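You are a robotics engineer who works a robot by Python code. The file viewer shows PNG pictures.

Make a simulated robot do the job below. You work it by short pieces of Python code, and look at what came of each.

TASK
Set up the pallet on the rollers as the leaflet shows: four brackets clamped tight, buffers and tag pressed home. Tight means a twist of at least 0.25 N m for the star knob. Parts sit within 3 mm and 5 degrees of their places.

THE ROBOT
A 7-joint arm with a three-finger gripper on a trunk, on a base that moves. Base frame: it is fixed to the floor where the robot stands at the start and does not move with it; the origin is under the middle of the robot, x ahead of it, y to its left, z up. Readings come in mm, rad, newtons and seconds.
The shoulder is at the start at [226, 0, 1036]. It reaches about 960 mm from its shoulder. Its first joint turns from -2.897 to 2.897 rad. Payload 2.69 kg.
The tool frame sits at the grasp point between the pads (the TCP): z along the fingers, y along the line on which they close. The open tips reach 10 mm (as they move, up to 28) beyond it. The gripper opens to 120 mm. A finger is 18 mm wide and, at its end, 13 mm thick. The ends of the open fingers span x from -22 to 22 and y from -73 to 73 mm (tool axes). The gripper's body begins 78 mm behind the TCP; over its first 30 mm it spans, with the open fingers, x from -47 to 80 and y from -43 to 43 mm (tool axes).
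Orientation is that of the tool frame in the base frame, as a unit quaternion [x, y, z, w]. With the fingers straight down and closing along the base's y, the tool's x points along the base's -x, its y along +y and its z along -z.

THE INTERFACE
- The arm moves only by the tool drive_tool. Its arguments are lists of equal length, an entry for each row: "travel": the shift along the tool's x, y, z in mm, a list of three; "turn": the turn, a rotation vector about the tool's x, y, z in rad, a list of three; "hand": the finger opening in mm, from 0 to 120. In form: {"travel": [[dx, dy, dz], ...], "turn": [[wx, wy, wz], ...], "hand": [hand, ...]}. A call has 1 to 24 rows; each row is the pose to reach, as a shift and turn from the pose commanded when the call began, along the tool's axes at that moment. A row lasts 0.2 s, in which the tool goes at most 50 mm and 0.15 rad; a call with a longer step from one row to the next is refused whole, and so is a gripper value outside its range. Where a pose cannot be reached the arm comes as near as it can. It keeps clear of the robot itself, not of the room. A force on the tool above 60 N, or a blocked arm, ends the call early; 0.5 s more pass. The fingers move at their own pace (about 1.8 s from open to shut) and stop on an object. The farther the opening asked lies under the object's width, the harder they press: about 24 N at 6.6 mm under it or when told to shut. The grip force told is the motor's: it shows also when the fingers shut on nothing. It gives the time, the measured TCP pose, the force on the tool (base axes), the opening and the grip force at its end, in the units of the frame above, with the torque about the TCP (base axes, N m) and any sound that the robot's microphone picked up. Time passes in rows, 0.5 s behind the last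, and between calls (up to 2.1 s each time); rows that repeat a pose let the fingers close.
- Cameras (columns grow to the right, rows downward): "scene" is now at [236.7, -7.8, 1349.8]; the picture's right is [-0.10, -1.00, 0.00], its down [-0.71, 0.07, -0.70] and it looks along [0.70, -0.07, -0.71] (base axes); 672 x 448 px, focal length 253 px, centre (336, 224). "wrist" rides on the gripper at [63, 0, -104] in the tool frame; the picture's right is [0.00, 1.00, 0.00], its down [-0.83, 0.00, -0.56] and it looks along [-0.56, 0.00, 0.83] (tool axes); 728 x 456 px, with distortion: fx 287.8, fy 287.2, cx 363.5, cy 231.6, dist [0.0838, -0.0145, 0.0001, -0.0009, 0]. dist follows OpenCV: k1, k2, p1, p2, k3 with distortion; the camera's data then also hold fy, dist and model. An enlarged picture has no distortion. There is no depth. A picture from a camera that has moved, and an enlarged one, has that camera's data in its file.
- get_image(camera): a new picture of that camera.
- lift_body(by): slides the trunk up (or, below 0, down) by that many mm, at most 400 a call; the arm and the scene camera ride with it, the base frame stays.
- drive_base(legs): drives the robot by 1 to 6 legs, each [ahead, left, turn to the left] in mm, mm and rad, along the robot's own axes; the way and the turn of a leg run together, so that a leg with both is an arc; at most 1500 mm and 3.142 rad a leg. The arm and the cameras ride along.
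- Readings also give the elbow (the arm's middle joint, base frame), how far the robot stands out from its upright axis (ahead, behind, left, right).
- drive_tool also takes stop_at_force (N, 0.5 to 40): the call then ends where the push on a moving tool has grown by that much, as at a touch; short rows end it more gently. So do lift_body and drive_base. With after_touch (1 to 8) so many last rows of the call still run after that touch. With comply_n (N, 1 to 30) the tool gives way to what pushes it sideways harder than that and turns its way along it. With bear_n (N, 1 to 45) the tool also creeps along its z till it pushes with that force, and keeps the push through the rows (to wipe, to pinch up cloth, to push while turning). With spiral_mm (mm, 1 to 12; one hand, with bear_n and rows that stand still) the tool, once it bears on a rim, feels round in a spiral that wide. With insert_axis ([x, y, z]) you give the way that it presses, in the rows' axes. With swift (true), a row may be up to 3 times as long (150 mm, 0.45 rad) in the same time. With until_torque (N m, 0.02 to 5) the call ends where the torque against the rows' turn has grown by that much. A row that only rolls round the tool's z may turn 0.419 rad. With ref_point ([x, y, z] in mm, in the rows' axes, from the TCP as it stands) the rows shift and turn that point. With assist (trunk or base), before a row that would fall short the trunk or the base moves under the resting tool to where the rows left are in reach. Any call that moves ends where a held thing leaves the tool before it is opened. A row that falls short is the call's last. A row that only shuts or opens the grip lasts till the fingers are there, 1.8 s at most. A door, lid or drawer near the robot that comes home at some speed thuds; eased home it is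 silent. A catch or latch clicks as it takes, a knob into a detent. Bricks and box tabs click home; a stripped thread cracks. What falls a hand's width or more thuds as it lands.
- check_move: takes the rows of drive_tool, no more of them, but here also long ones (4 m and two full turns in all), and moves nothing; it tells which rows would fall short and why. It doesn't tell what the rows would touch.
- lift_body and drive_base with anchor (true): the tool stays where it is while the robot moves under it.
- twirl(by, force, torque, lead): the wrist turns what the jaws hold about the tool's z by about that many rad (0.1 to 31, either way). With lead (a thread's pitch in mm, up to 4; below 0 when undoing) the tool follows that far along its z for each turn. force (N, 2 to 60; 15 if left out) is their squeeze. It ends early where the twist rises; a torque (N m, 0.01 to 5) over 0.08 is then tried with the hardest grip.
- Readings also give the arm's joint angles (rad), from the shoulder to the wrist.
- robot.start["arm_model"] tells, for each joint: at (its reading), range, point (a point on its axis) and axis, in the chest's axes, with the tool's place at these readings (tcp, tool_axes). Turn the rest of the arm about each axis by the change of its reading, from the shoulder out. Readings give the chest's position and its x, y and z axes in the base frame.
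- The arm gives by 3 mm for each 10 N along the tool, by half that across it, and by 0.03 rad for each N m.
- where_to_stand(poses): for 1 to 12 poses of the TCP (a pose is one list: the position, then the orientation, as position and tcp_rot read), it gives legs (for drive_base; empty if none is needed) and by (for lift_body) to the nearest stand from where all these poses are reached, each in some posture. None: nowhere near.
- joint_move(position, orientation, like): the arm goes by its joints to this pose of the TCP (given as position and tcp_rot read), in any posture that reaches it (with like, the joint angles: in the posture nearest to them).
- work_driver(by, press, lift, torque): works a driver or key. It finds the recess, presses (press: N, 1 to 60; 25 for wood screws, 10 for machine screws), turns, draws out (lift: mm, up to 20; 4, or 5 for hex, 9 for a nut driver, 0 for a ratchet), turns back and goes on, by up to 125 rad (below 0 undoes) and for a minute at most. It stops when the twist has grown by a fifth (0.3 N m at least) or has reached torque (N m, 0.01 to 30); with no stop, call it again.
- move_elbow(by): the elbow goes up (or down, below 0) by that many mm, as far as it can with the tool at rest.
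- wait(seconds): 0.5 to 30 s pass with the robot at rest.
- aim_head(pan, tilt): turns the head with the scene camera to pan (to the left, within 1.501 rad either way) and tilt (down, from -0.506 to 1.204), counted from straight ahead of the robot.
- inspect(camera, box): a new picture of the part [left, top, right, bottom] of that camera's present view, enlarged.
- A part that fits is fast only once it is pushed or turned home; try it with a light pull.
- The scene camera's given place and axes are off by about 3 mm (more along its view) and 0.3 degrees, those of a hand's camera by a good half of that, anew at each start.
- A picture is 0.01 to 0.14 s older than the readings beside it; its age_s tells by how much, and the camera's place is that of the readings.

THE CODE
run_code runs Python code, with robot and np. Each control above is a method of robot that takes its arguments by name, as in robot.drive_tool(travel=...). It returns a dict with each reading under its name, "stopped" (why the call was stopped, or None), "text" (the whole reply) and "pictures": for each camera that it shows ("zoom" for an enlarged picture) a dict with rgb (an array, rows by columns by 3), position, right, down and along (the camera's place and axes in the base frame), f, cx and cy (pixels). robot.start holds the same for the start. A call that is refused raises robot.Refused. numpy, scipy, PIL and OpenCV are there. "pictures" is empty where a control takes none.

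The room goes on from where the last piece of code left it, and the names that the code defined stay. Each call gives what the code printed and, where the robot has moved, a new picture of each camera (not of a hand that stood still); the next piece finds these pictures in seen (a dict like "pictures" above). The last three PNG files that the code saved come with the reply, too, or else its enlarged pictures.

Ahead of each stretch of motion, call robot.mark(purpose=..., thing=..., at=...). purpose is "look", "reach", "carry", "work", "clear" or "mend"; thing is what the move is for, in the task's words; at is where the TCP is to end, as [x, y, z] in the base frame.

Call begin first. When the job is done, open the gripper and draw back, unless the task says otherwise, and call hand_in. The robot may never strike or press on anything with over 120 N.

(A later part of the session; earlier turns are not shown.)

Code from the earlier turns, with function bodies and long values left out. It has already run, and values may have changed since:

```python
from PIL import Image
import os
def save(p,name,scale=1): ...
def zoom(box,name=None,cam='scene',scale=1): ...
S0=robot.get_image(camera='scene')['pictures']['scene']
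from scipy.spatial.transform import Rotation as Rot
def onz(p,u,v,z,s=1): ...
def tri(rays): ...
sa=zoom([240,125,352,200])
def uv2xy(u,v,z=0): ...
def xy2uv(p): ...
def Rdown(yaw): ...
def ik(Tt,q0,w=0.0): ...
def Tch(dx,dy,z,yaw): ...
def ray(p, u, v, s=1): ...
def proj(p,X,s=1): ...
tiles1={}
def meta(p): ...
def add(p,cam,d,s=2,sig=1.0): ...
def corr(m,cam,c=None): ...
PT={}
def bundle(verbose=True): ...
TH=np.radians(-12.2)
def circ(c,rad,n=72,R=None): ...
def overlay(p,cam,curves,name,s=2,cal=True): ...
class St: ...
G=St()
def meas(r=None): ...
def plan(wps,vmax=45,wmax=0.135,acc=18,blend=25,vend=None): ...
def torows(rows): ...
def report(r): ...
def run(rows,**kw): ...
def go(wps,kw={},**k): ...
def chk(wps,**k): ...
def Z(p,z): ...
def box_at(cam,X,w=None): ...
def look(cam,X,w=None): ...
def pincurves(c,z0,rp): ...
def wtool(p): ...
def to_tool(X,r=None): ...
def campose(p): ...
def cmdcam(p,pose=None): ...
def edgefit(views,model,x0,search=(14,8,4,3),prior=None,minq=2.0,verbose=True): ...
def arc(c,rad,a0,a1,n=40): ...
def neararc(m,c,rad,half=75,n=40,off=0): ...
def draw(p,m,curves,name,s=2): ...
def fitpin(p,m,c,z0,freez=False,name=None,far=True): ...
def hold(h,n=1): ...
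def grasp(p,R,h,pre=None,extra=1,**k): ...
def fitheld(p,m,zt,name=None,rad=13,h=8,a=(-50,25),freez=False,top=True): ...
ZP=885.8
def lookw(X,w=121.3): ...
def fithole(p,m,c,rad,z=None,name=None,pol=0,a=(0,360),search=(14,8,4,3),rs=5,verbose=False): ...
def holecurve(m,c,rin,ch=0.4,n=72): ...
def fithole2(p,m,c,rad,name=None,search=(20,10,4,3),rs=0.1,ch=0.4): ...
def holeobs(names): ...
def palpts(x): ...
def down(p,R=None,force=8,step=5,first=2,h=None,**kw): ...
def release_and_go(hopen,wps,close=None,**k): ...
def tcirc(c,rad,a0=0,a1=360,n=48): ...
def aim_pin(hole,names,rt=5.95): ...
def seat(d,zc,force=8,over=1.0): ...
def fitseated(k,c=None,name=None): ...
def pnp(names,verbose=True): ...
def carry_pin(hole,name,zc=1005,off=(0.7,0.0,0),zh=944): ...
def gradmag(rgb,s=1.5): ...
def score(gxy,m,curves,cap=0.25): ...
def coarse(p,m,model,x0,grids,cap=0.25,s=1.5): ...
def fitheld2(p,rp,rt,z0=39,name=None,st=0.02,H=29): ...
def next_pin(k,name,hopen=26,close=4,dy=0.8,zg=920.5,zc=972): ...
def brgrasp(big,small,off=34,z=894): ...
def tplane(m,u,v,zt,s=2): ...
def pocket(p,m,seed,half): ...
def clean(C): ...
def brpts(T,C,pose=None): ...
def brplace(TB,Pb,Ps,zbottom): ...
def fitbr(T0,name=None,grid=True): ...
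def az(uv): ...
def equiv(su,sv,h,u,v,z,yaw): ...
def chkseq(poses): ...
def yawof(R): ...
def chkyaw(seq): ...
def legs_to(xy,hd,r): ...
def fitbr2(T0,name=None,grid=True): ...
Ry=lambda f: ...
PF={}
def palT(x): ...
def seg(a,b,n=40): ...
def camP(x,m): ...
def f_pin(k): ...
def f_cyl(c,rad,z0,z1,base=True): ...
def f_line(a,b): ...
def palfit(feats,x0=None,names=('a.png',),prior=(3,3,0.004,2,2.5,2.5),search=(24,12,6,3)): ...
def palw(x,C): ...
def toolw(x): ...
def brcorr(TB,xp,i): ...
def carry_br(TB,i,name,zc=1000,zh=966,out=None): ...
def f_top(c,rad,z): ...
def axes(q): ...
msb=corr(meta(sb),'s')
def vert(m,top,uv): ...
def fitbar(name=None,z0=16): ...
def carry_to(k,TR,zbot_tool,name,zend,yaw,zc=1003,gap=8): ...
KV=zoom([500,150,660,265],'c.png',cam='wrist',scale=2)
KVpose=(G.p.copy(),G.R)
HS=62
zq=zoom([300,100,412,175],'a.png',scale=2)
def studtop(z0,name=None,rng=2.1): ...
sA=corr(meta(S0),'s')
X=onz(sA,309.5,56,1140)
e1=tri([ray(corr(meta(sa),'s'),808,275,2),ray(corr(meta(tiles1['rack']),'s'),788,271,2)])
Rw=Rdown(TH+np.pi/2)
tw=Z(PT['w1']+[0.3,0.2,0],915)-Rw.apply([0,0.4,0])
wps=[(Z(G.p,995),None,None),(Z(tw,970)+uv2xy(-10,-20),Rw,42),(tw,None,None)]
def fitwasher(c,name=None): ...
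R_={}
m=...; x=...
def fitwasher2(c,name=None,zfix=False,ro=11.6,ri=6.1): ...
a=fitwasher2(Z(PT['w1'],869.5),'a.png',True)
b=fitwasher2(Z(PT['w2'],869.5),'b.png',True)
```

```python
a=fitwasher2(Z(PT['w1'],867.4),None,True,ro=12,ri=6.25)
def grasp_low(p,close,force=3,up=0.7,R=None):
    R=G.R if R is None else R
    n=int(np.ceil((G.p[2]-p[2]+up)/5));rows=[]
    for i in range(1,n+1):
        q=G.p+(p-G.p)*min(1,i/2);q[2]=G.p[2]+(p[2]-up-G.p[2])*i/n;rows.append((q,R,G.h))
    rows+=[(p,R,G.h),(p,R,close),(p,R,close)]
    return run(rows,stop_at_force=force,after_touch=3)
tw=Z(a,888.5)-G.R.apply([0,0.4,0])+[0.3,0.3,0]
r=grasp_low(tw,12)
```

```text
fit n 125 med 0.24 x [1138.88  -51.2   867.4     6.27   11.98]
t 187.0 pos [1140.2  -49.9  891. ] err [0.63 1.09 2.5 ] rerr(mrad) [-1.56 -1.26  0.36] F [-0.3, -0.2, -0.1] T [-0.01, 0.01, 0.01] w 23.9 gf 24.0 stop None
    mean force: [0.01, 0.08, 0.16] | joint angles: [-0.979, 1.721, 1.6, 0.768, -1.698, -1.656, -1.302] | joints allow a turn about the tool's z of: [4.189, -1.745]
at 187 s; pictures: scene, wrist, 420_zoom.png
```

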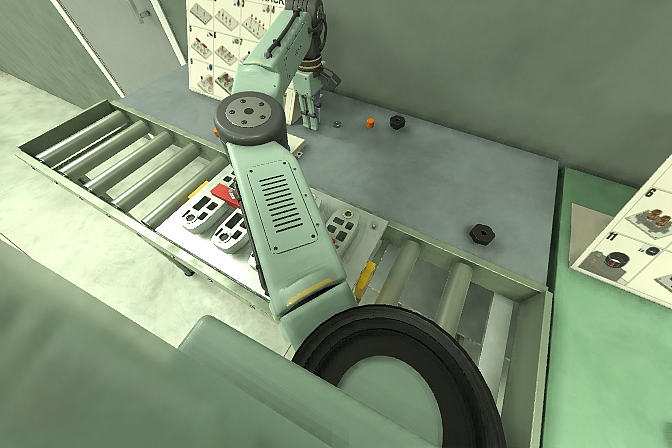

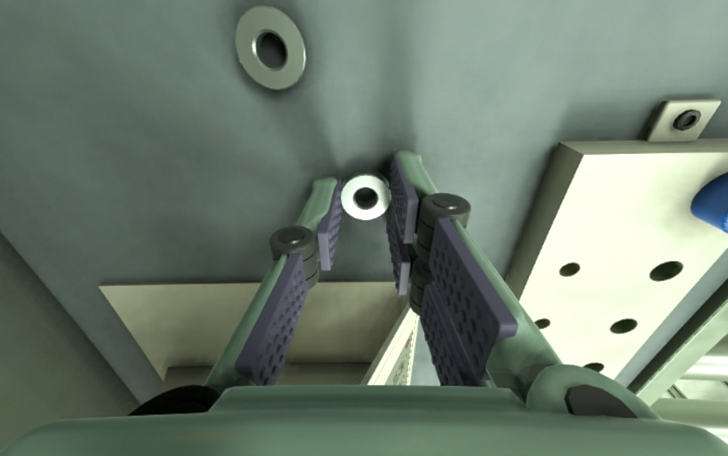

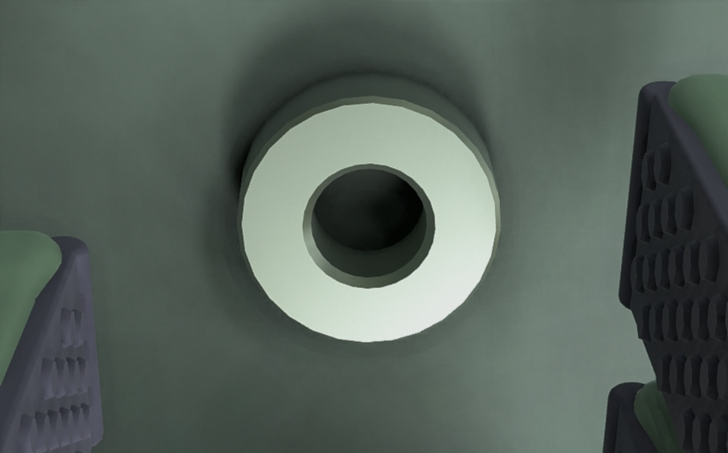

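```python
G.p[2]+=1.5
def fitheldring(ro,ri,z0,name=None,box=[303,160,424,236],oa=(0,360)):
    p=zoom(box,cam='wrist');m=cmdcam(p)
    def T(x): return (np.array(x[:3]),Rot.from_rotvec([x[3]/1000,x[4]/1000,0]))
    def model(x,iv):
        L=[(brpts(T(x),arc([0,0,0],ro,np.radians(oa[0]),np.radians(oa[1]),80)),0)]
        if ri: L.append((brpts(T(x),arc([0,0,0],ri,0,6.28,50)),0))
        return L
    x0=coarse(p,m,model,[0,0.3,z0,0,0],[np.arange(-3,3.1,0.25),np.arange(-0.6,0.7,0.3),np.arange(-2,2.1,1)],cap=2,s=2)
    x=edgefit([(p['rgb'],m)],model,x0,search=(6,4,3),prior=[9,9,9,30,30])
    if name: draw(p,m,model(x,0),name,1)
    return T(x)
TW=fitheldring(11.98,6.27,20,'a.png')
xp=np.array([762.3,-94.2,np.radians(-12.45),0.8,0,-2])
def carry_to(k,TR,zbot_tool,name,zend,yaw,zc=995,gap=6,via=None):
    R=Rdown(yaw);S=palw(xp,PF[k]);p=Z(S-R.apply([TR[0][0],TR[0][1],0]),ZP+HS+gap+zbot_tool);zc=max(zc,p[2]+12)
    wps=(via or [(Z(G.p,zc-25),None,None)])+[(Z(p,zc),R,None),(p,None,None)]
    rows=plan(wps,blend=30,acc=13,vmax=45,wmax=0.14,vend=5)
    t=robot.check_move(**torows(rows))['text'];print(len(rows),t);assert t.startswith('every')
    robot.mark(purpose='carry',thing=name,at=list(Z(p,zend)))
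    return run(rows)
r=carry_to('S1',TW,TW[0][2]+8,'first washer',ZP+50+TW[0][2],TH+np.pi/2,via=[(Z(G.p,960)+uv2xy(-5,-8),None,None)])
TW=fitheldring(11.98,6.27,TW[0][2],'b.png')
FS1=[f_line([130,25,0],[130,80,0]),f_line([130,140,0],[130,205,0]),f_line([-130,25,0],[-130,80,0]),f_line([-130,140,0],[-130,205,0]),f_line([100,210,0],[125,210,0]),f_top(PF['B2'],3.95,29),f_top(PF['F2'],5.95,29),f_top(PF['B1'],3.95,29)]
FS2=[f_line([130,-150,0],[130,-100,0]),f_line([130,-40,0],[130,30,0]),f_line([-130,-150,0],[-130,-100,0]),f_line([-130,-40,0],[-130,30,0]),f_top(PF['B4'],3.95,29),f_top(PF['F4'],5.95,29),f_top(PF['B3'],3.95,29)]
def aim_stud(k,T,dzb):
    x=palfit(FS1 if k=='S1' else FS2,xp,search=(30,15,6,3),prior=(3,3,0.006,3,6,6),names=('t2.png',));os.remove('t2.png')
    pose=toolw(x);hb=brpts(T,np.array([[0,0,dzb]]),pose)[0];S=palw(x,PF[k]);print('hole',hb,'stud',S,'to go',S-hb)
    return x,S-hb
x,d=aim_stud('S1',TW,8)
```

```text
fit n 133 med 0.24 x [-0.23  0.26 20.72  4.38 -2.52]
13 every row is in reach
t 190.0 pos [782.5  -5.6 982.9] err [0.59 0.99 0.38] rerr(mrad) [-2.81  0.3   0.36] F [-0.1, 0.8, 0.4] T [0.01, 0.01, -0.02] w 23.9 gf 24.0 stop None
    joint angles: [-2.08, 1.829, 1.26, 1.941, -1.93, -1.754, -1.447] | joints allow a turn about the tool's z of: [4.538, -0.349]
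fit n 134 med 0.22 x [-0.13  0.27 20.53  5.79  2.89]
fit n 317 med 0.3 x [763.13 -95.45  -0.22   0.98  -0.01   3.34]
pallet [763.13 -95.45] -12.343840810128581 dz 0.9812844112920246 tilt [-0.01  3.34]
hole [781.62  -6.44 954.97] stud [782.37  -7.54 885.8 ] to go [  0.75  -1.09 -69.17]
at 190 s; pictures: scene, wrist, a.png, b.png
```

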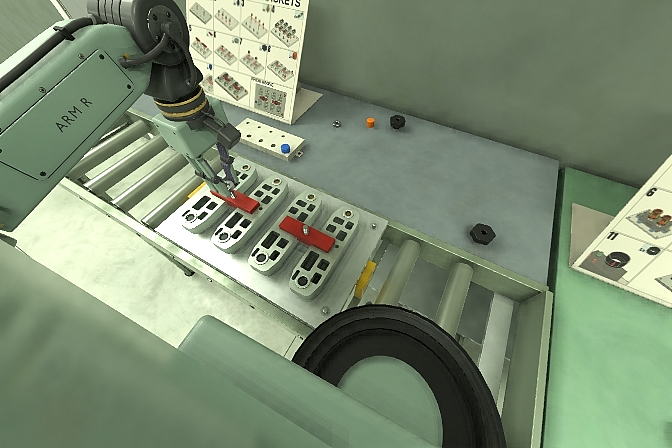

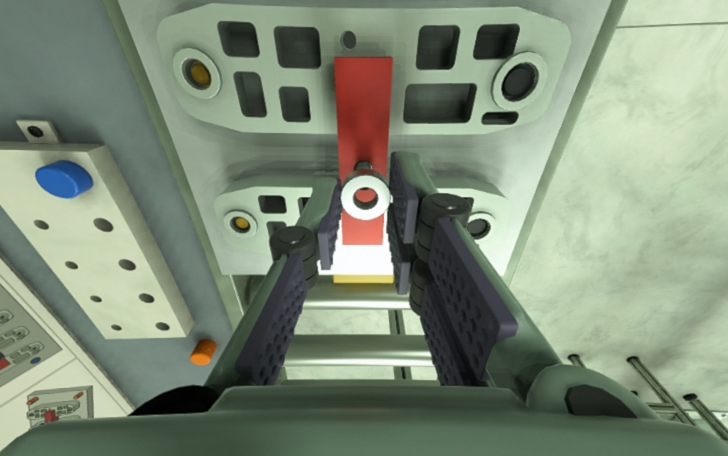

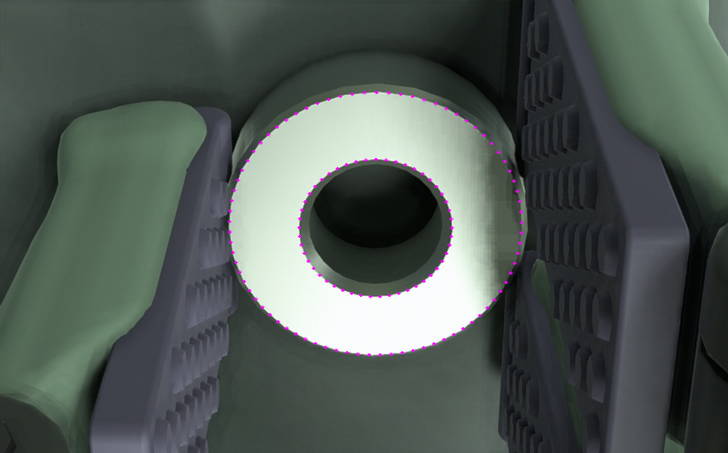

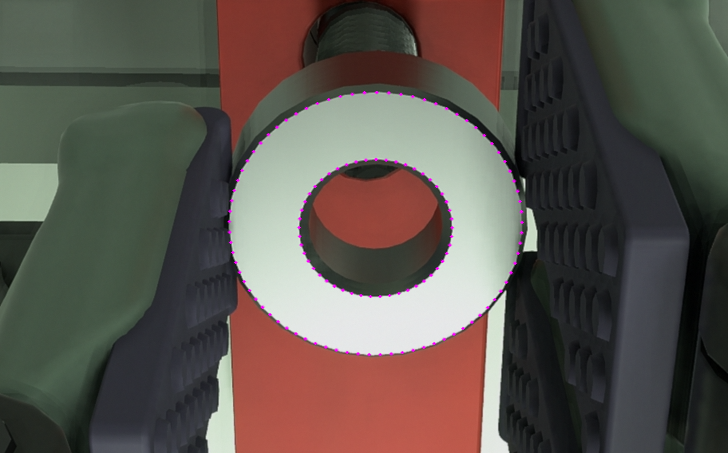

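```python
print(G.p,G.h,yawof(G.R))
print({k:v for k,v in G.r.items() if k not in('pictures','text')})
print(PT)
```

```text
[781.91  -6.59 982.52] 12.0 1.357866158051588
{'stopped': None, 'clock': 190.0, 'position': [782.5, -5.6, 982.9], 'tcp_rot': [-0.628, 0.778, -0.001, -0.001], 'force': [-0.1, 0.8, 0.4], 'torque': [0.01, 0.01, -0.02], 'width': 23.9, 'finger_force': 24.0, 'joint angles': [-2.08, 1.829, 1.26, 1.941, -1.93, -1.754, -1.447], 'elbow': [427.9, -5.5, 1137.5], "joints allow a turn about the tool's z of": [4.538, -0.349], 'trunk travel left (down, up)': [-616.0, -2.0], 'robot x, y, heading': [292.7, -302.1, -0.161], 'stands out': [480.0, 306.0, 421.0, 306.0], 'chest position': [418.7, -326.9, 1036.5], 'chest axes': [[0.9883, -0.1522, 0.0], [0.1522, 0.9883, 0.0], [0.0, 0.0, 1.0]], 'head pan, tilt': [0.45, 0.977]}
{'B1': array([872.51,  18.52, 885.74]), 'B2': array([853.93, -69.46, 885.75]), 'B3': array([ 835.08, -157.34,  885.75]), 'B4': array([ 816.01, -245.53,  885.76]), 'F1': array([712.17,  55.57, 885.75]), 'F2': array([693.1 , -32.69, 885.76]), 'F3': array([ 674.18, -120.44,  885.76]), 'F4': array([ 654.99, -208.5 ,  885.78]), 'S1': array([781.08,  -7.66, 945.81]), 'S2': array([ 742.42, -183.57,  946.37]), 'blue': array([991.81, -25.93, 894.41]), 'br2s': array([1024.49, -321.84,  888.2 ]), 'br3b': array([1067.7 , -422.88,  888.2 ]), 'br3s': array([ 902.05, -426.09,  888.2 ]), 'cBL': array([931.89,  81.89, 885.73]), 'cBR': array([ 843.24, -328.09,  885.77]), 'cFL': array([678.86, 136.97, 885.75]), 'dB': array([ 817.9 , -300.58,  896.07]), 'dF': array([ 623.  , -258.2 ,  896.21]), 'g1': array([1072.37,  128.6 ,  909.5 ]), 'g2': array([1063.68,   87.65,  909.41]), 'g3': array([1054.07,   46.61,  909.88]), 'g4': array([1044.98,    5.51,  910.06]), 'k1': array([1027.92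,  138.32,  909.81]), 'k2': array([1019.11,   97.34,  910.01]), 'k3': array([1010.03,   56.14,  910.  ]), 'k4': array([1001.3 ,   14.63,  909.81]), 'knob2': array([ 870.27, -520.82,  890.11]), 'o1': array([1019.79,  198.52,  880.8 ]), 'rBRt': array([1049.84,  -57.09,  881.36]), 'rFLb': array([1014.55,  159.41,  862.91]), 'rFLt': array([1014.34,  159.51,  880.83]), 'rFRb': array([970.98, -39.87, 863.52]), 'rFRt': array([970.9 , -39.88, 881.36]), 'red1': array([ 954.04, -213.59,  886.  ]), 'tag': array([742.47, 102.11, 885.74]), 'w1': array([1139.48,  -51.47,  871.38]), 'w2': array([1161.26, -116.51,  871.49]), 'br2b': array([1057.26, -159.68,  888.2 ]), 'br4s': array([1190.89, -419.07,  888.2 ]), 'br4b': array([1148.5 , -578.61,  888.2 ]), 'o2': array([1189.16, -212.79,  881.7 ]), 'knob1': array([1203.17, -288.64,  890.  ]), 'red2': array([ 950.42, -581.83,  886.  ]), 'shelfBR': array([1185.44, -728.42,  863.7 ]), 'shelfB': array([1302.47, -184.21,  863.7 ]), 'red1a': np.float64(1.3711651996193828), 'red2a': np.float64(0.9597400609533883)}
at 190 s; pictures: none, as the robot has not moved
```

```python
robot.mark(purpose='carry',thing='first thick washer',at=[782.4,-7.3,955.5])
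r=seat(np.array([0.45,-0.65,0]),955.6,force=6,over=1.2)
print(G.p)
p=lookw(Z(palw(xp,PF['S1']),930),200);save(p,'a.png')
```

```text
t 191.7 pos [782.9  -6.9 954.2] err [ 0.54  0.34 -0.2 ] rerr(mrad) [-1.56 -1.26  0.36] F [0.5, -0.3, 2.5] T [-0.02, 0.0, 0.02] w 23.9 gf 23.8 stop None
    joint angles: [-2.086, 1.803, 1.307, 1.979, -1.894, -1.712, -1.457] | joints allow a turn about the tool's z of: [4.538, -0.175]
[782.36  -7.24 954.4 ]
at 192 s; pictures: scene, wrist, a.png
```

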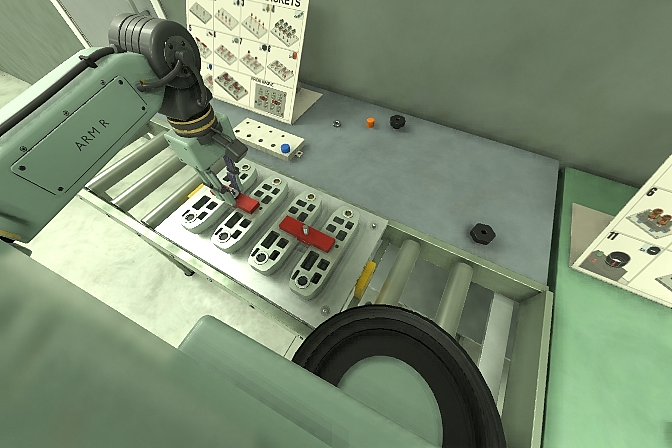

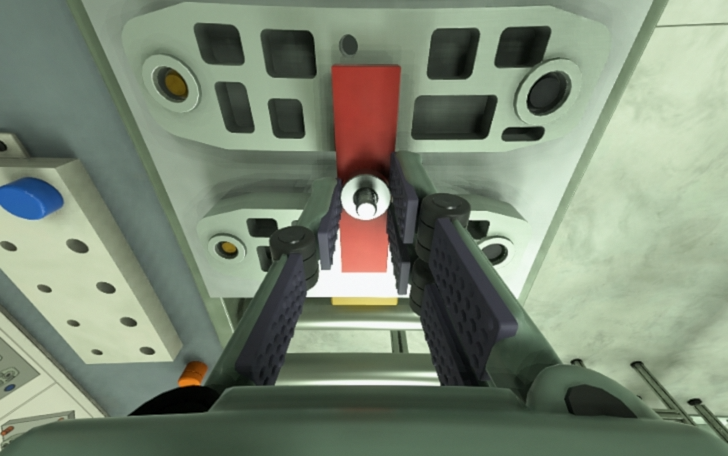

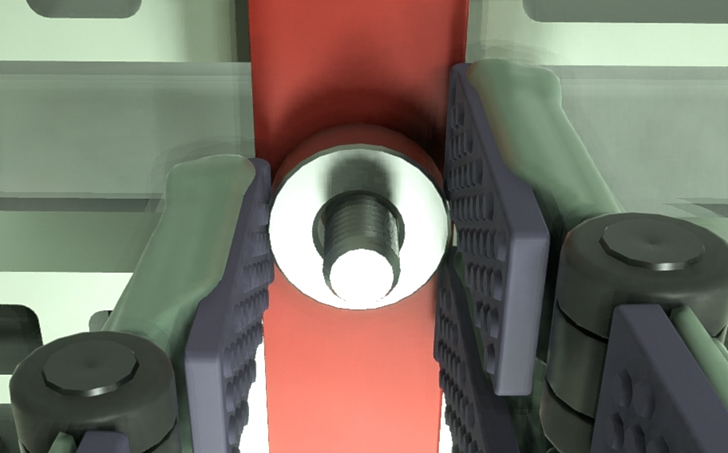

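```python
print('w1 fit',a,'w2 fit',b,'PT',PT['w1'],PT['w2'],'tw',tw)
Rw=Rdown(TH+np.pi/2);tw2=Z(PT['w2']+(a[:3]-PT['w1'])*[1,1,0],915)-Rw.apply([0,0.4,0])
wps=[(Z(G.p,995),None,None),(Z(tw2,970)+uv2xy(-15,-5),Rw,42),(tw2,None,None)]
t=robot.check_move(**torows(plan(wps,blend=28,acc=16,vend=7,vmax=46)))['text'];print(t);assert t.startswith('every')
robot.mark(purpose='reach',thing='second thick washer',at=list(Z(tw2,890)))
r=release_and_go(42,wps,blend=28,acc=16,vend=7,vmax=46)
b2=fitwasher2(Z(PT['w2'],867.4),'a.png',True,ro=12,ri=6.25)
b3=fitwasher2(Z(PT['w2'],867.4),None,False,ro=12,ri=6.25)
```

```text
w1 fit [1138.88  -51.2   867.4     6.27   11.98] w2 fit [1160.72 -116.3   869.5     5.87   11.96] PT [1139.48  -51.47  871.38] [1161.26 -116.51  871.49] tw [1139.57  -50.99  888.5 ]
every row is in reach
t 195.4 pos [1162.6 -116.   915.7] err [1.54 0.33 0.7 ] rerr(mrad) [-2.81  0.3   0.36] F [0.9, 0.1, -1.0] T [0.01, -0.02, 0.02] w 42.1 gf 0.0 stop None
    joint angles: [-0.887, 1.766, 1.614, 0.782, -1.742, -1.677, -1.41] | joints allow a turn about the tool's z of: [4.363, -1.571]
fit n 125 med 0.23 x [1161.6  -114.21  867.4     6.38   12.19]
fit n 125 med 0.23 x [1161.38 -115.24  869.83    6.28   12.  ]
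at 195 s; pictures: scene, wrist, a.png
```

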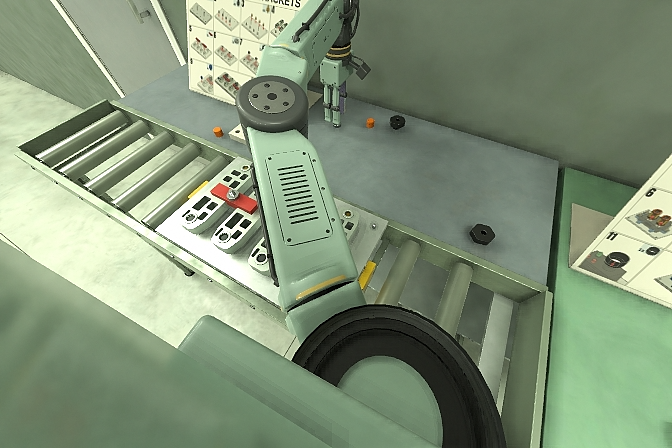

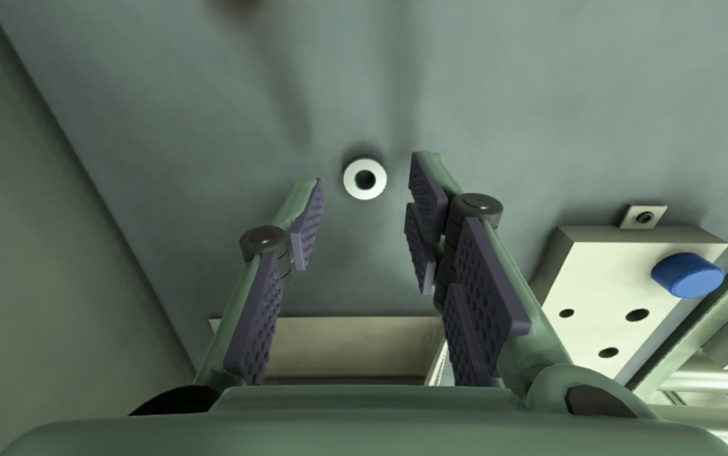

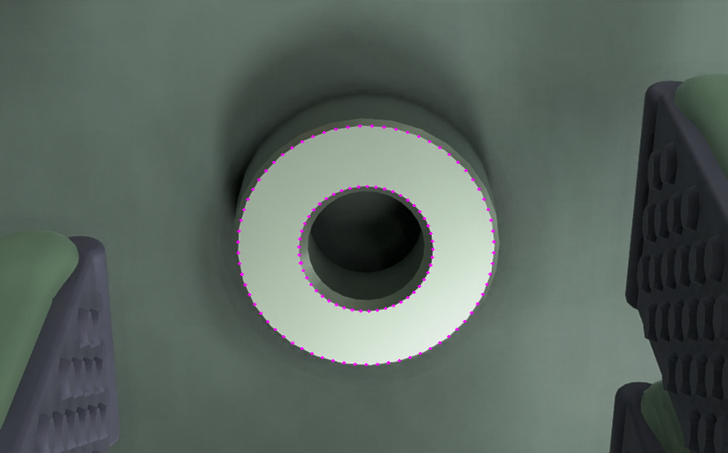

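```python
tw2=Z(b3,891.3)-G.R.apply([0,0.4,0])+[0.3,0.3,0]
r=grasp_low(tw2,12)
TW2=fitheldring(11.98,6.27,20,'a.png')
```

```text
t 197.7 pos [1163.1 -115.2  893. ] err [ 1.03 -0.17  1.7 ] rerr(mrad) [-1.56 -1.26  0.36] F [0.1, -0.7, 1.0] T [0.01, 0.02, 0.02] w 23.9 gf 23.9 stop None
    mean force: [-0.3, -0.12, 0.66] | joint angles: [-0.895, 1.731, 1.616, 0.803, -1.719, -1.649, -1.419] | joints allow a turn about the tool's z of: [4.363, -1.571]
fit n 132 med 0.23 x [ 0.14  0.58 22.3   3.34 -0.5 ]
at 198 s; pictures: scene, wrist, a.png
```

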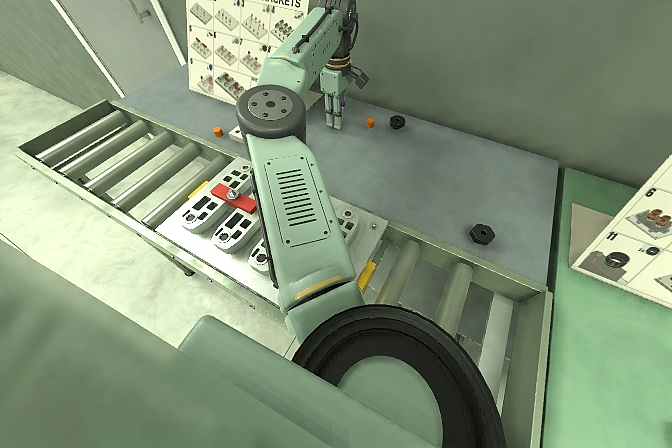

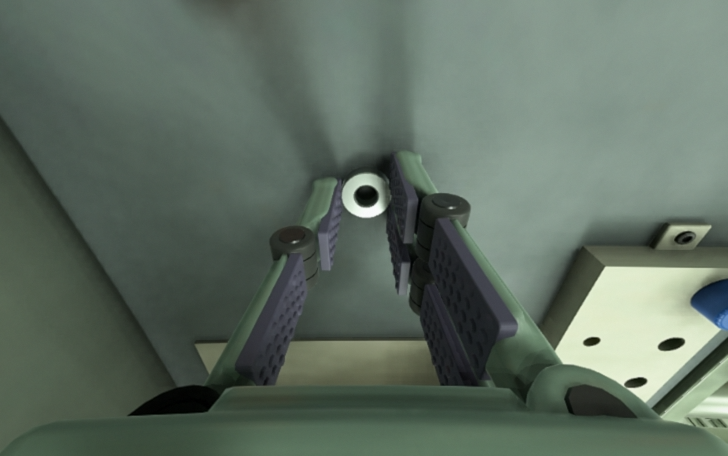

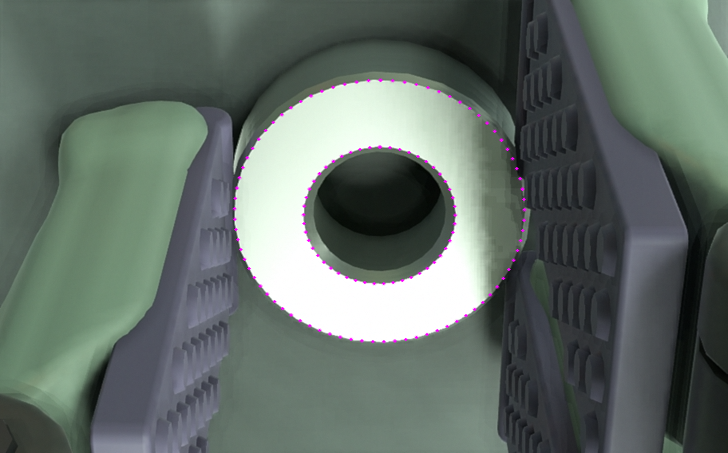

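```python
r=carry_to('S2',TW2,TW2[0][2]+8,'second thick washer',ZP+50+TW2[0][2],TH+np.pi/2,via=[(Z(G.p,960)+uv2xy(-5,-3),None,None)])
TW2=fitheldring(11.98,6.27,TW2[0][2],'b.png')
x,d=aim_stud('S2',TW2,8)
```

```text
15 every row is in reach
t 201.1 pos [ 743.8 -183.8  982.5] err [ 0.31 -1.73 -1.6 ] rerr(mrad) [-2.81  0.3   0.36] F [0.4, -0.3, -0.2] T [-0.01, -0.01, -0.01] w 23.9 gf 24.7 stop None
    joint angles: [-2.056, 1.838, 1.047, 2.388, -2.14, -1.707, -1.955] | joints allow a turn about the tool's z of: [5.061, -0.175]
fit n 131 med 0.24 x [ 0.24  0.59 22.13  4.66  2.72]
fit n 283 med 0.29 x [762.69 -93.67  -0.22   0.82  -0.27   5.3 ]
pallet [762.69 -93.67] -12.39453580962231 dz 0.8167321546402774 tilt [-0.27  5.3 ]
hole [ 742.73 -182.22  954.79] stud [ 743.37 -181.57  885.8 ] to go [  0.64   0.64 -68.99]
at 201 s; pictures: scene, wrist, b.png
```

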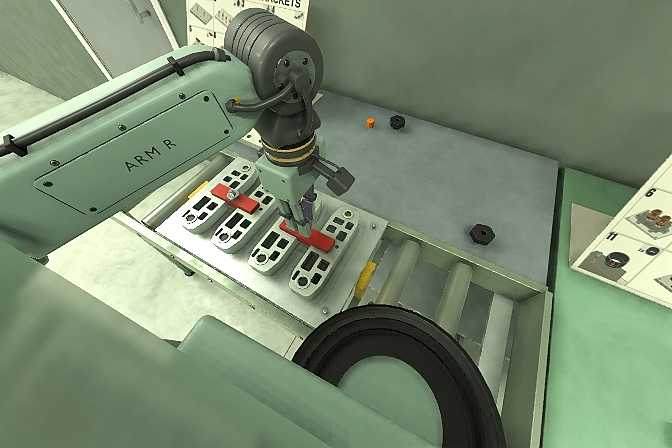

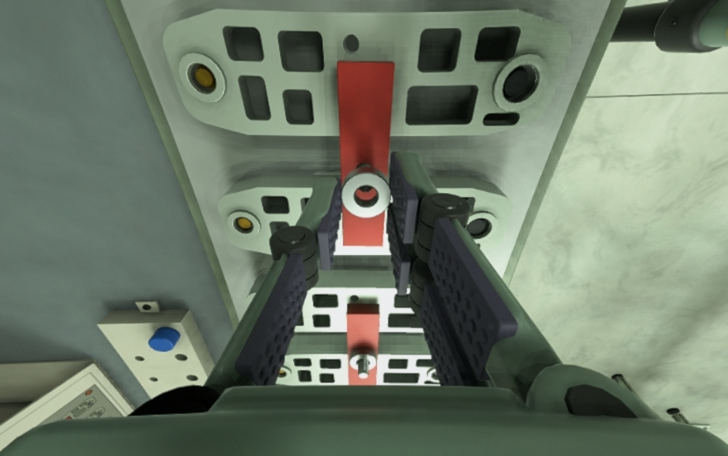

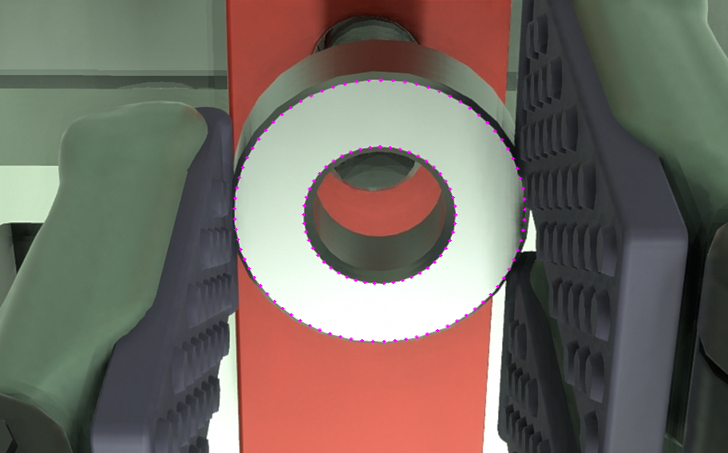

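```python
print(G.p)
r=seat(np.array([0.4,0.3,0]),G.p[2]-26.9,force=6,over=1.3)
print(G.p)
p=lookw(Z(palw(xp,PF['S2']),930),200);save(p,'a.png')
zk1=look('scene',PT['knob1'],60);save(zk1,'b.png')
zk2=look('scene',PT['knob2'],60);save(zk2,'c.png')
```

```text
[ 743.49 -182.07  984.1 ]
t 202.8 pos [ 743.7 -182.6  956.8] err [-0.19 -0.83  0.9 ] rerr(mrad) [-1.56 -1.26  0.36] F [-2.1, -0.7, 5.9] T [-0.02, 0.02, 0.03] w 23.9 gf 24.1 stop None
    joint angles: [-2.061, 1.819, 1.115, 2.428, -2.079, -1.663, -1.96] | joints allow a turn about the tool's z of: [5.061, -0.175]
[ 743.89 -181.77  955.9 ]
at 203 s; pictures: scene, wrist, a.png, b.png, c.png
```

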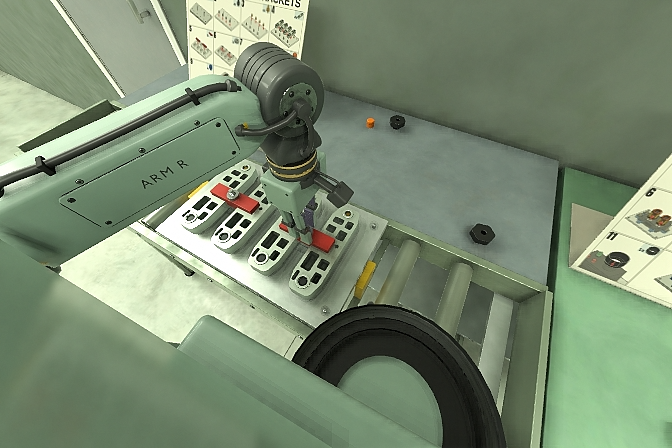

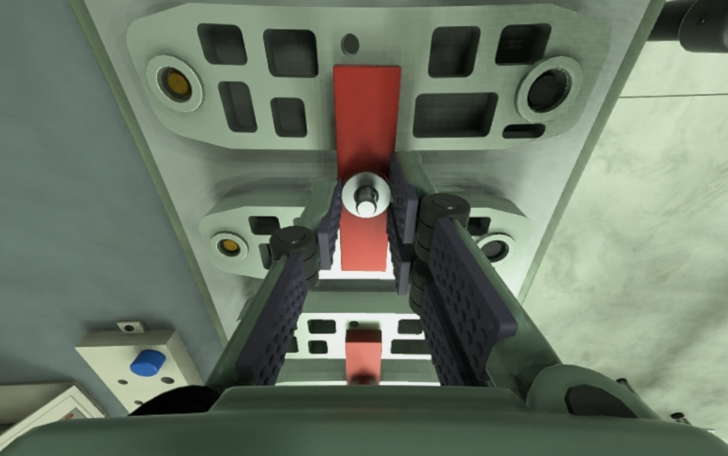

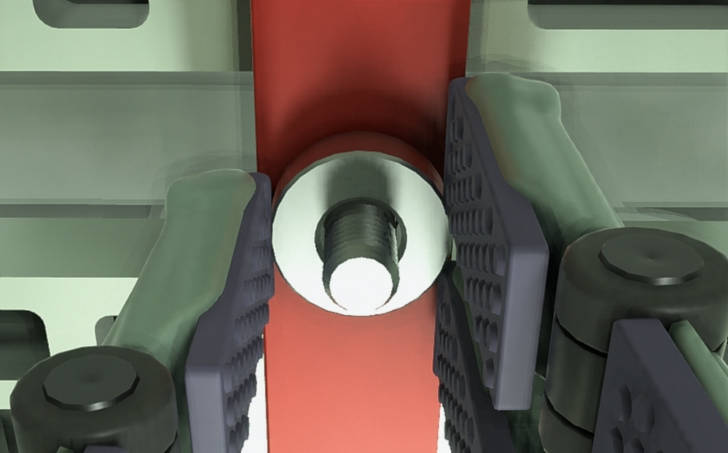

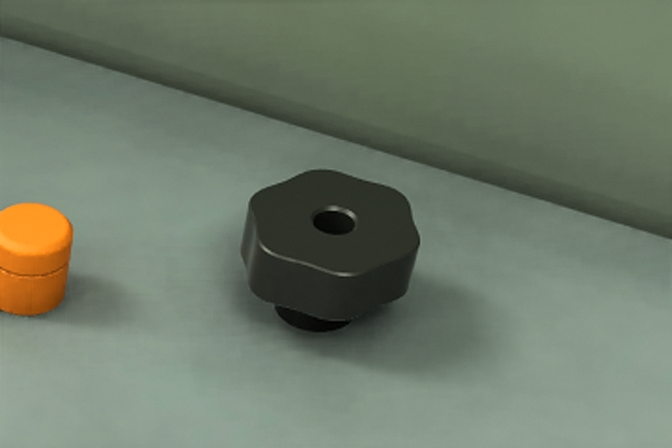

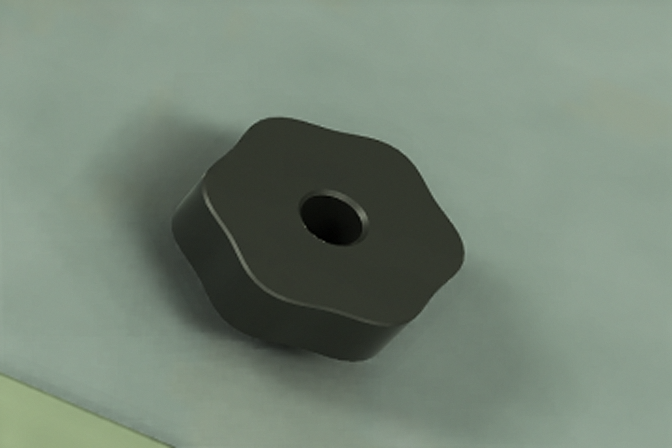

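```python
def star(c,r0,am,th,a0=0,a1=2*np.pi,n=120):
    an=np.linspace(a0,a1,n);rr=r0+am*np.cos(6*(an-th));return np.c_[c[0]+rr*np.cos(an),c[1]+rr*np.sin(an),0*an+c[2]]
def fitknob(p,m,c,name=None,zprior=1e-3,r0=23,am=1.8,th=None,hh=15,rprior=9,rng=3):
    def model(x,iv):
        d=np.array(m['position'])-c;an=np.arctan2(d[1],d[0])
        return [(star(x[:3],x[4],x[5],x[3]/100),0),(arc(x[:3],x[6],0,6.28,40),0)]
    x0=[c[0],c[1],c[2],0 if th is None else th*100,r0,am,6]
    x0=coarse(p,m,model,x0,[np.arange(-rng,rng+.1,1),np.arange(-rng,rng+.1,1),[0],np.arange(0,104,6) if th is None else [0],np.arange(-2,2.1,1)],cap=1.5,s=2)
    x=edgefit([(p['rgb'],m)],model,x0,search=(10,6,3),prior=[9,9,zprior,30,rprior,9,9],minq=0.5)
    if name: draw(p,m,model(x,0),name,1)
    print('lobe angle',np.degrees(x[3]/100)%60)
    return x
K1=fitknob(zk1,corr(meta(zk1),'s'),PT['knob1'],'a.png')
K2=fitknob(zk2,corr(meta(zk2),'s'),PT['knob2'],'b.png')
print(type(KV),KVpose); save(KV,'c.png')
```

```text
fit n 161 med 0.29 x [1202.52 -288.1   890.     33.33   21.84    1.14    5.27]
lobe angle 19.097108873515186
fit n 164 med 0.2 x [ 870.49 -519.77  890.11   49.5    21.8     1.11    5.34]
lobe angle 28.361580315373676
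<class 'dict'> (array([ 950.22, -581.83,  903.  ]), Rotation.from_matrix(array([[-0.57, -0.82,  0.  ],
                            [-0.82,  0.57,  0.  ],
                            [-0.  ,  0.  , -1.  ]])))
at 203 s; pictures: a.png, b.png, c.png
```

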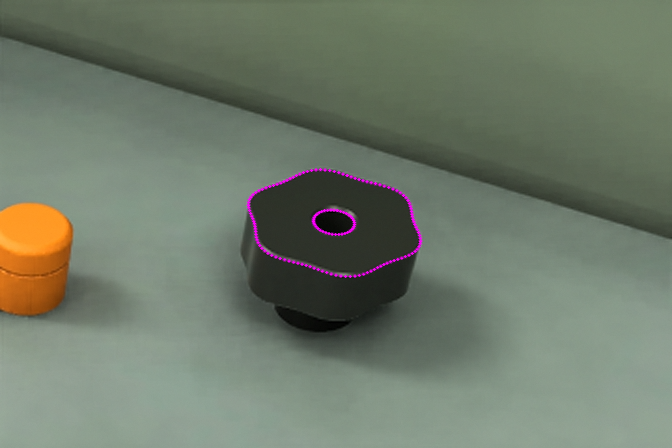

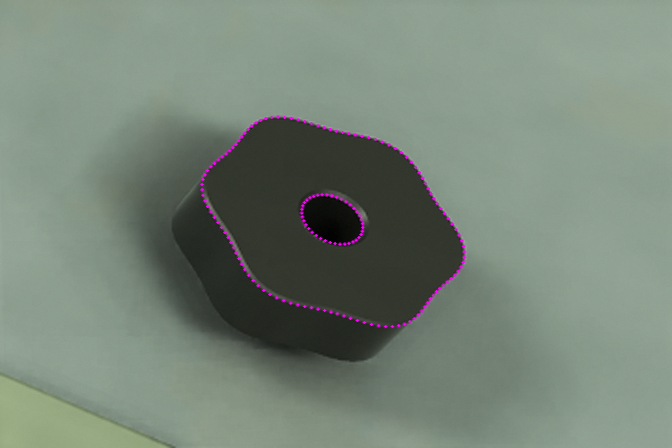

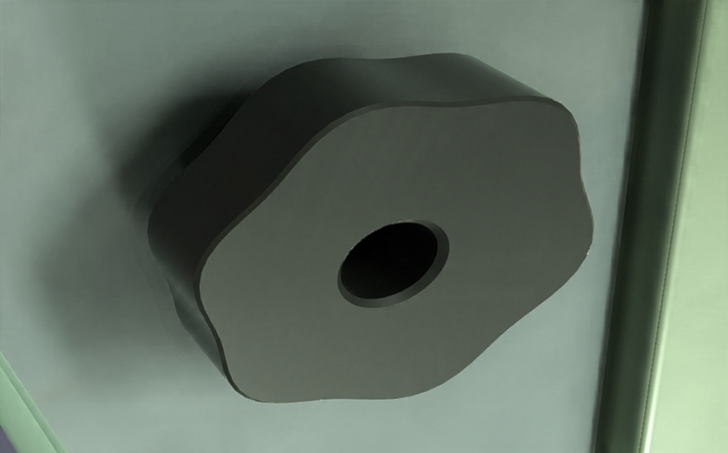

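```python
print(xy2uv(K2[:3]),xy2uv(K1[:3]))
z=look('scene',PT['knob2']+uv2xy(-30,0),150);m=corr(meta(z),'s')
cur=[]
for yaw in (28.4,):
    R=Rdown(np.radians(yaw));c=Z(K2,896.3)
    for sy,xs in ((-1,9),(1,24)):
        q=np.array([[-xs,sy*27,27.5],[xs,sy*27,27.5],[xs,sy*41,27.5],[-xs,sy*41,27.5],[-xs,sy*27,27.5]])
        for i in range(4): cur.append(seg(c+R.apply(q[i]),c+R.apply(q[i+1]),10))
draw(z,m,cur,'a.png',1)
for y in (28.4,88.4,-31.6):
    print(y,chkyaw([(Z(G.p,995),yawof(G.R)),(Z(K2,970),np.radians(y)),(Z(K2,896),np.radians(y))]))
print(chkyaw([(Z(G.p,995),yawof(G.R)),(Z(K1,970),np.radians(79.1)),(Z(K1,896),np.radians(79.1))]))
print(chkyaw([(Z(G.p,995),yawof(G.R)),(Z(K1,970),np.radians(19.1)),(Z(K1,896),np.radians(19.1))]))
```

```text
[ 960.67 -324.08] [1236.24  -27.47]
28.4 every row is in reach
88.4 every row is in reach
-31.6 every row is in reach
every row is in reach
every row is in reach
at 203 s; pictures: scene, wrist, a.png
```

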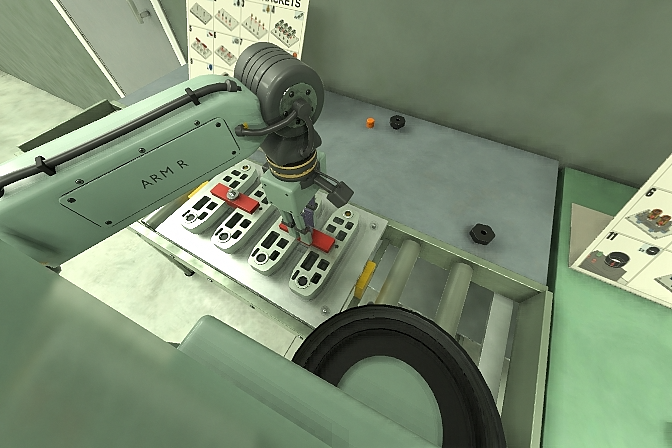

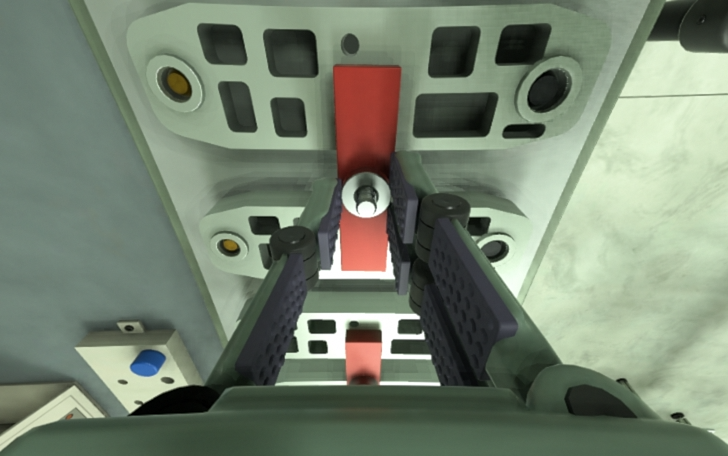

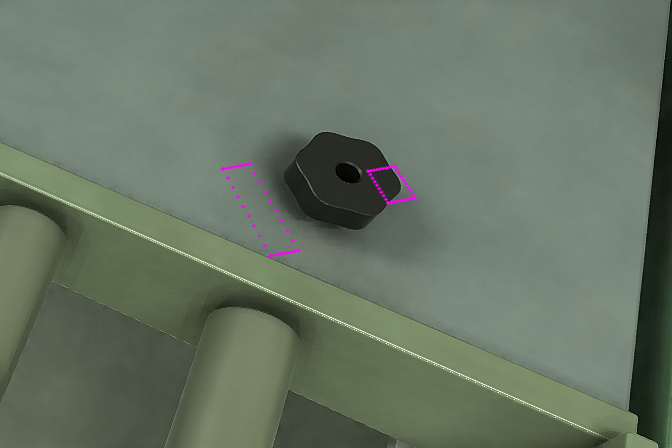

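```python
Rk=Rdown(K2[3]/100);tk=Z(K2,925)-Rk.apply([0,0.4,0])
wps=[(Z(G.p,992),None,None),(Z(tk,975)+uv2xy(-8,18),Rk,56),(tk,None,None)]
t=robot.check_move(**torows(plan(wps,blend=28,acc=16,vend=7,vmax=46)))['text'];print(t);assert t.startswith('every')
robot.mark(purpose='reach',thing='first star knob',at=list(Z(tk,896.5)))
r=release_and_go(42,wps,blend=28,acc=16,vend=7,vmax=46)
p=lookw(K2[:3],180)
kk=fitknob(p,cmdcam(p),K2[:3],'a.png',zprior=9,r0=21.8,th=K2[3]/100,rprior=1e-3)
```

```text
every row is in reach
t 207.1 pos [ 871.6 -519.5  925.1] err [0.92 0.62 0.1 ] rerr(mrad) [-3.88 -0.98  0.29] F [0.3, -0.2, -0.1] T [-0.01, -0.02, -0.03] w 55.9 gf 0.1 stop None
    joint angles: [-0.798, 1.838, 1.374, 2.119, -1.901, -1.59, -2.0] | joints allow a turn about the tool's z of: [5.061, -1.047]
fit n 165 med 0.23 x [ 871.38 -520.    888.51   49.39   21.8     1.12    5.35]
lobe angle 28.296059836456898
at 207 s; pictures: scene, wrist, a.png
```

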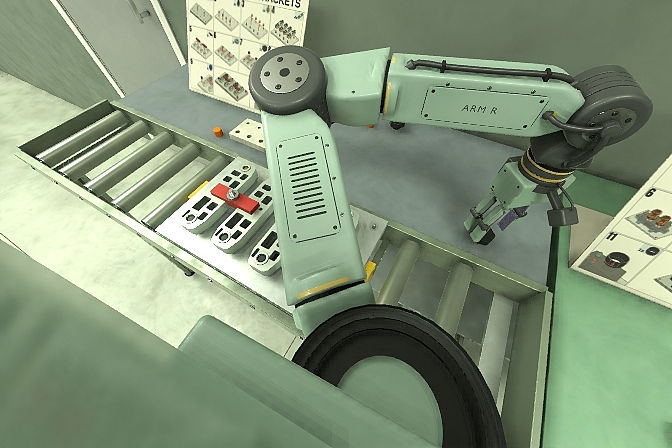

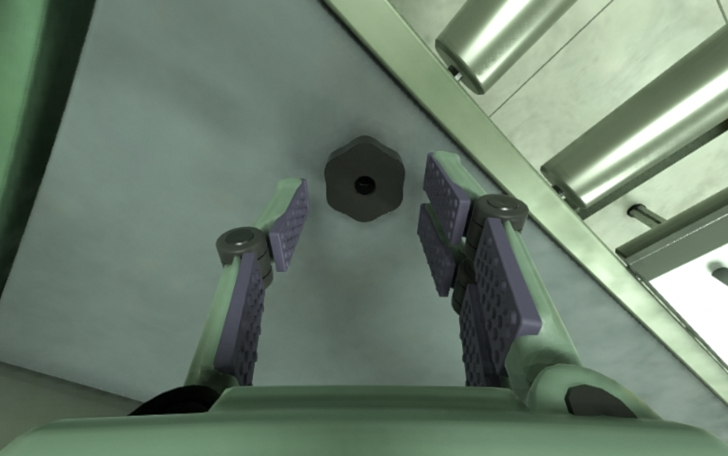

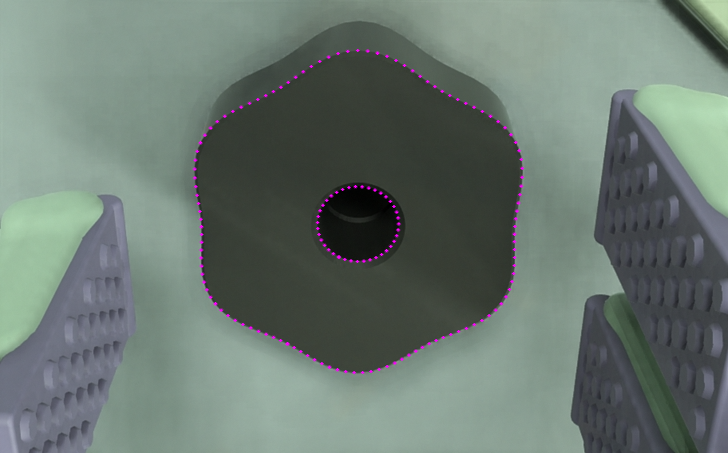

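```python
tk=Z([871.0,-519.9,0],896.0)-G.R.apply([0,0.4,0])
r=grasp_low(tk,30,up=0)
def fitheldknob(z0,name=None):
    p=lookw(G.p+G.R.apply([0,0,z0]),190);m=cmdcam(p)
    def T(x): return (np.array(x[:3]),Rot.from_rotvec([x[3]/1000,x[4]/1000,0]))
    def model(x,iv):
        return [(brpts(T(x),star([0,0,0],21.8,1.12,x[5]/100)),0),(brpts(T(x),arc([0,0,0],x[6],0,6.28,40)),0)]
    x0=coarse(p,m,model,[0,0.3,z0,0,0,0,5.35],[np.arange(-3,3.1,0.5),np.arange(-0.6,0.7,0.3),np.arange(-2,2.1,1)],cap=2,s=2)
    x=edgefit([(p['rgb'],m)],model,x0,search=(8,4,3),prior=[9,9,9,30,30,10,1],minq=0.5)
    if name: draw(p,m,model(x,0),name,1)
    return T(x)
TK=fitheldknob(6.5,'a.png')
```

```text
t 209.7 pos [ 873.  -519.1  895.7] err [ 1.81  1.15 -0.3 ] rerr(mrad) [-5.82 -1.47  0.29] F [0.2, -0.7, -0.1] T [-0.01, 0.01, 0.03] w 45.2 gf 23.7 stop None
    mean force: [0.25, 0.07, 0.04] | joint angles: [-0.796, 1.801, 1.431, 2.142, -1.84, -1.557, -2.009] | joints allow a turn about the tool's z of: [5.061, -1.047]
fit n 159 med 0.25 x [0.98 0.5  8.19 0.99 1.92 0.08 5.36]
at 210 s; pictures: scene, wrist, a.png
```

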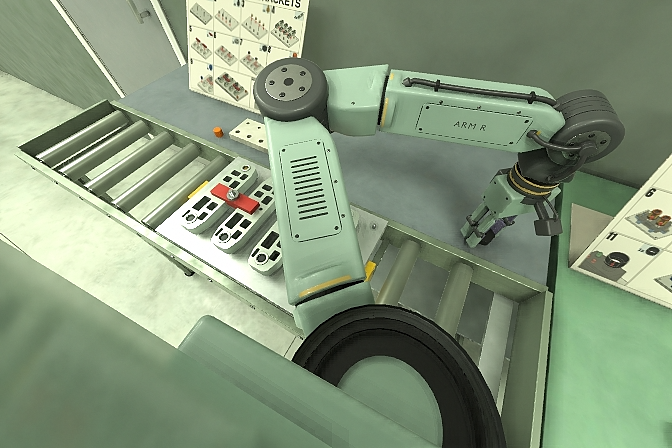

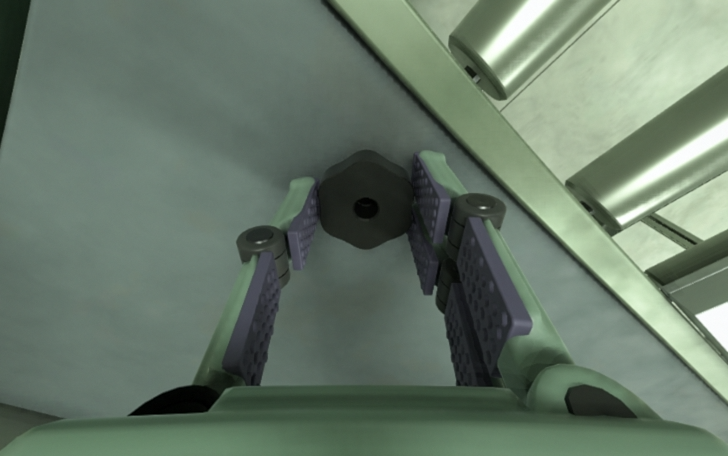

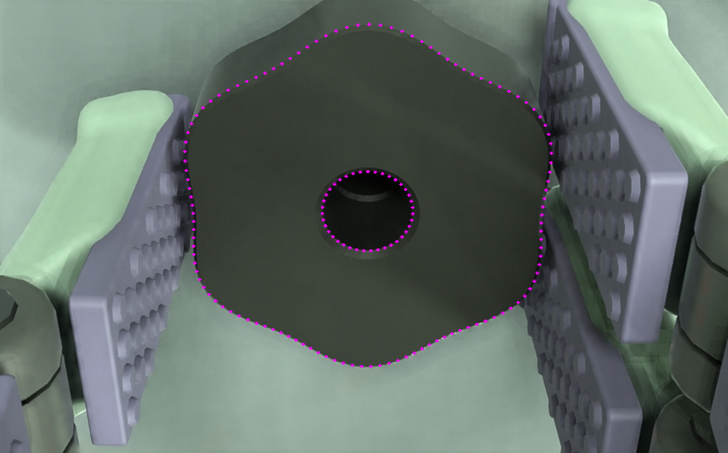

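```python
m1=corr(meta(zk1),'s');m2=corr(meta(zk2),'s')
def sidearc(m,c,span=80):
    d=np.array(m['position'])-c;an=np.arctan2(d[1],d[0]);return an-np.radians(span),an+np.radians(span)
def model(x,iv):
    c=np.array(x[:3]);a0,a1=sidearc(m1,c,70);b0,b1=sidearc(m1,c,60)
    return [(star(c-[0,0,0.5],x[4],x[5],x[3]/100,a1+0.4,a0+2*np.pi-0.4,60),0),(star(c-[0,0,x[6]],x[4],x[5],x[3]/100,a0,a1,50),0),(arc([x[0],x[1],863.9],x[7],b0,b1,30),0),(arc(c,x[8],a1+0.6,a0+2*np.pi-0.6,20),0)]
x0=[K1[0],K1[1],890.5,K1[3],21.85,1.14,14,10,6]
x=edgefit([(zk1['rgb'],m1)],model,x0,search=(8,5,3),minq=0.5);draw(zk1,m1,model(x,0),'a.png',2)
p=lookw(G.p+G.R.apply([0,0,12]),230);im=np.clip((p['rgb']/255.)**0.55*255*1.2,0,255).astype('uint8');Image.fromarray(im).resize((1456,906),Image.LANCZOS).save('b.png')
```

```text
fit n 151 med 0.25 x [1203.82 -288.11  890.     34.02   21.61    1.11   14.21   10.69    4.02]
at 210 s; pictures: a.png, b.png
```

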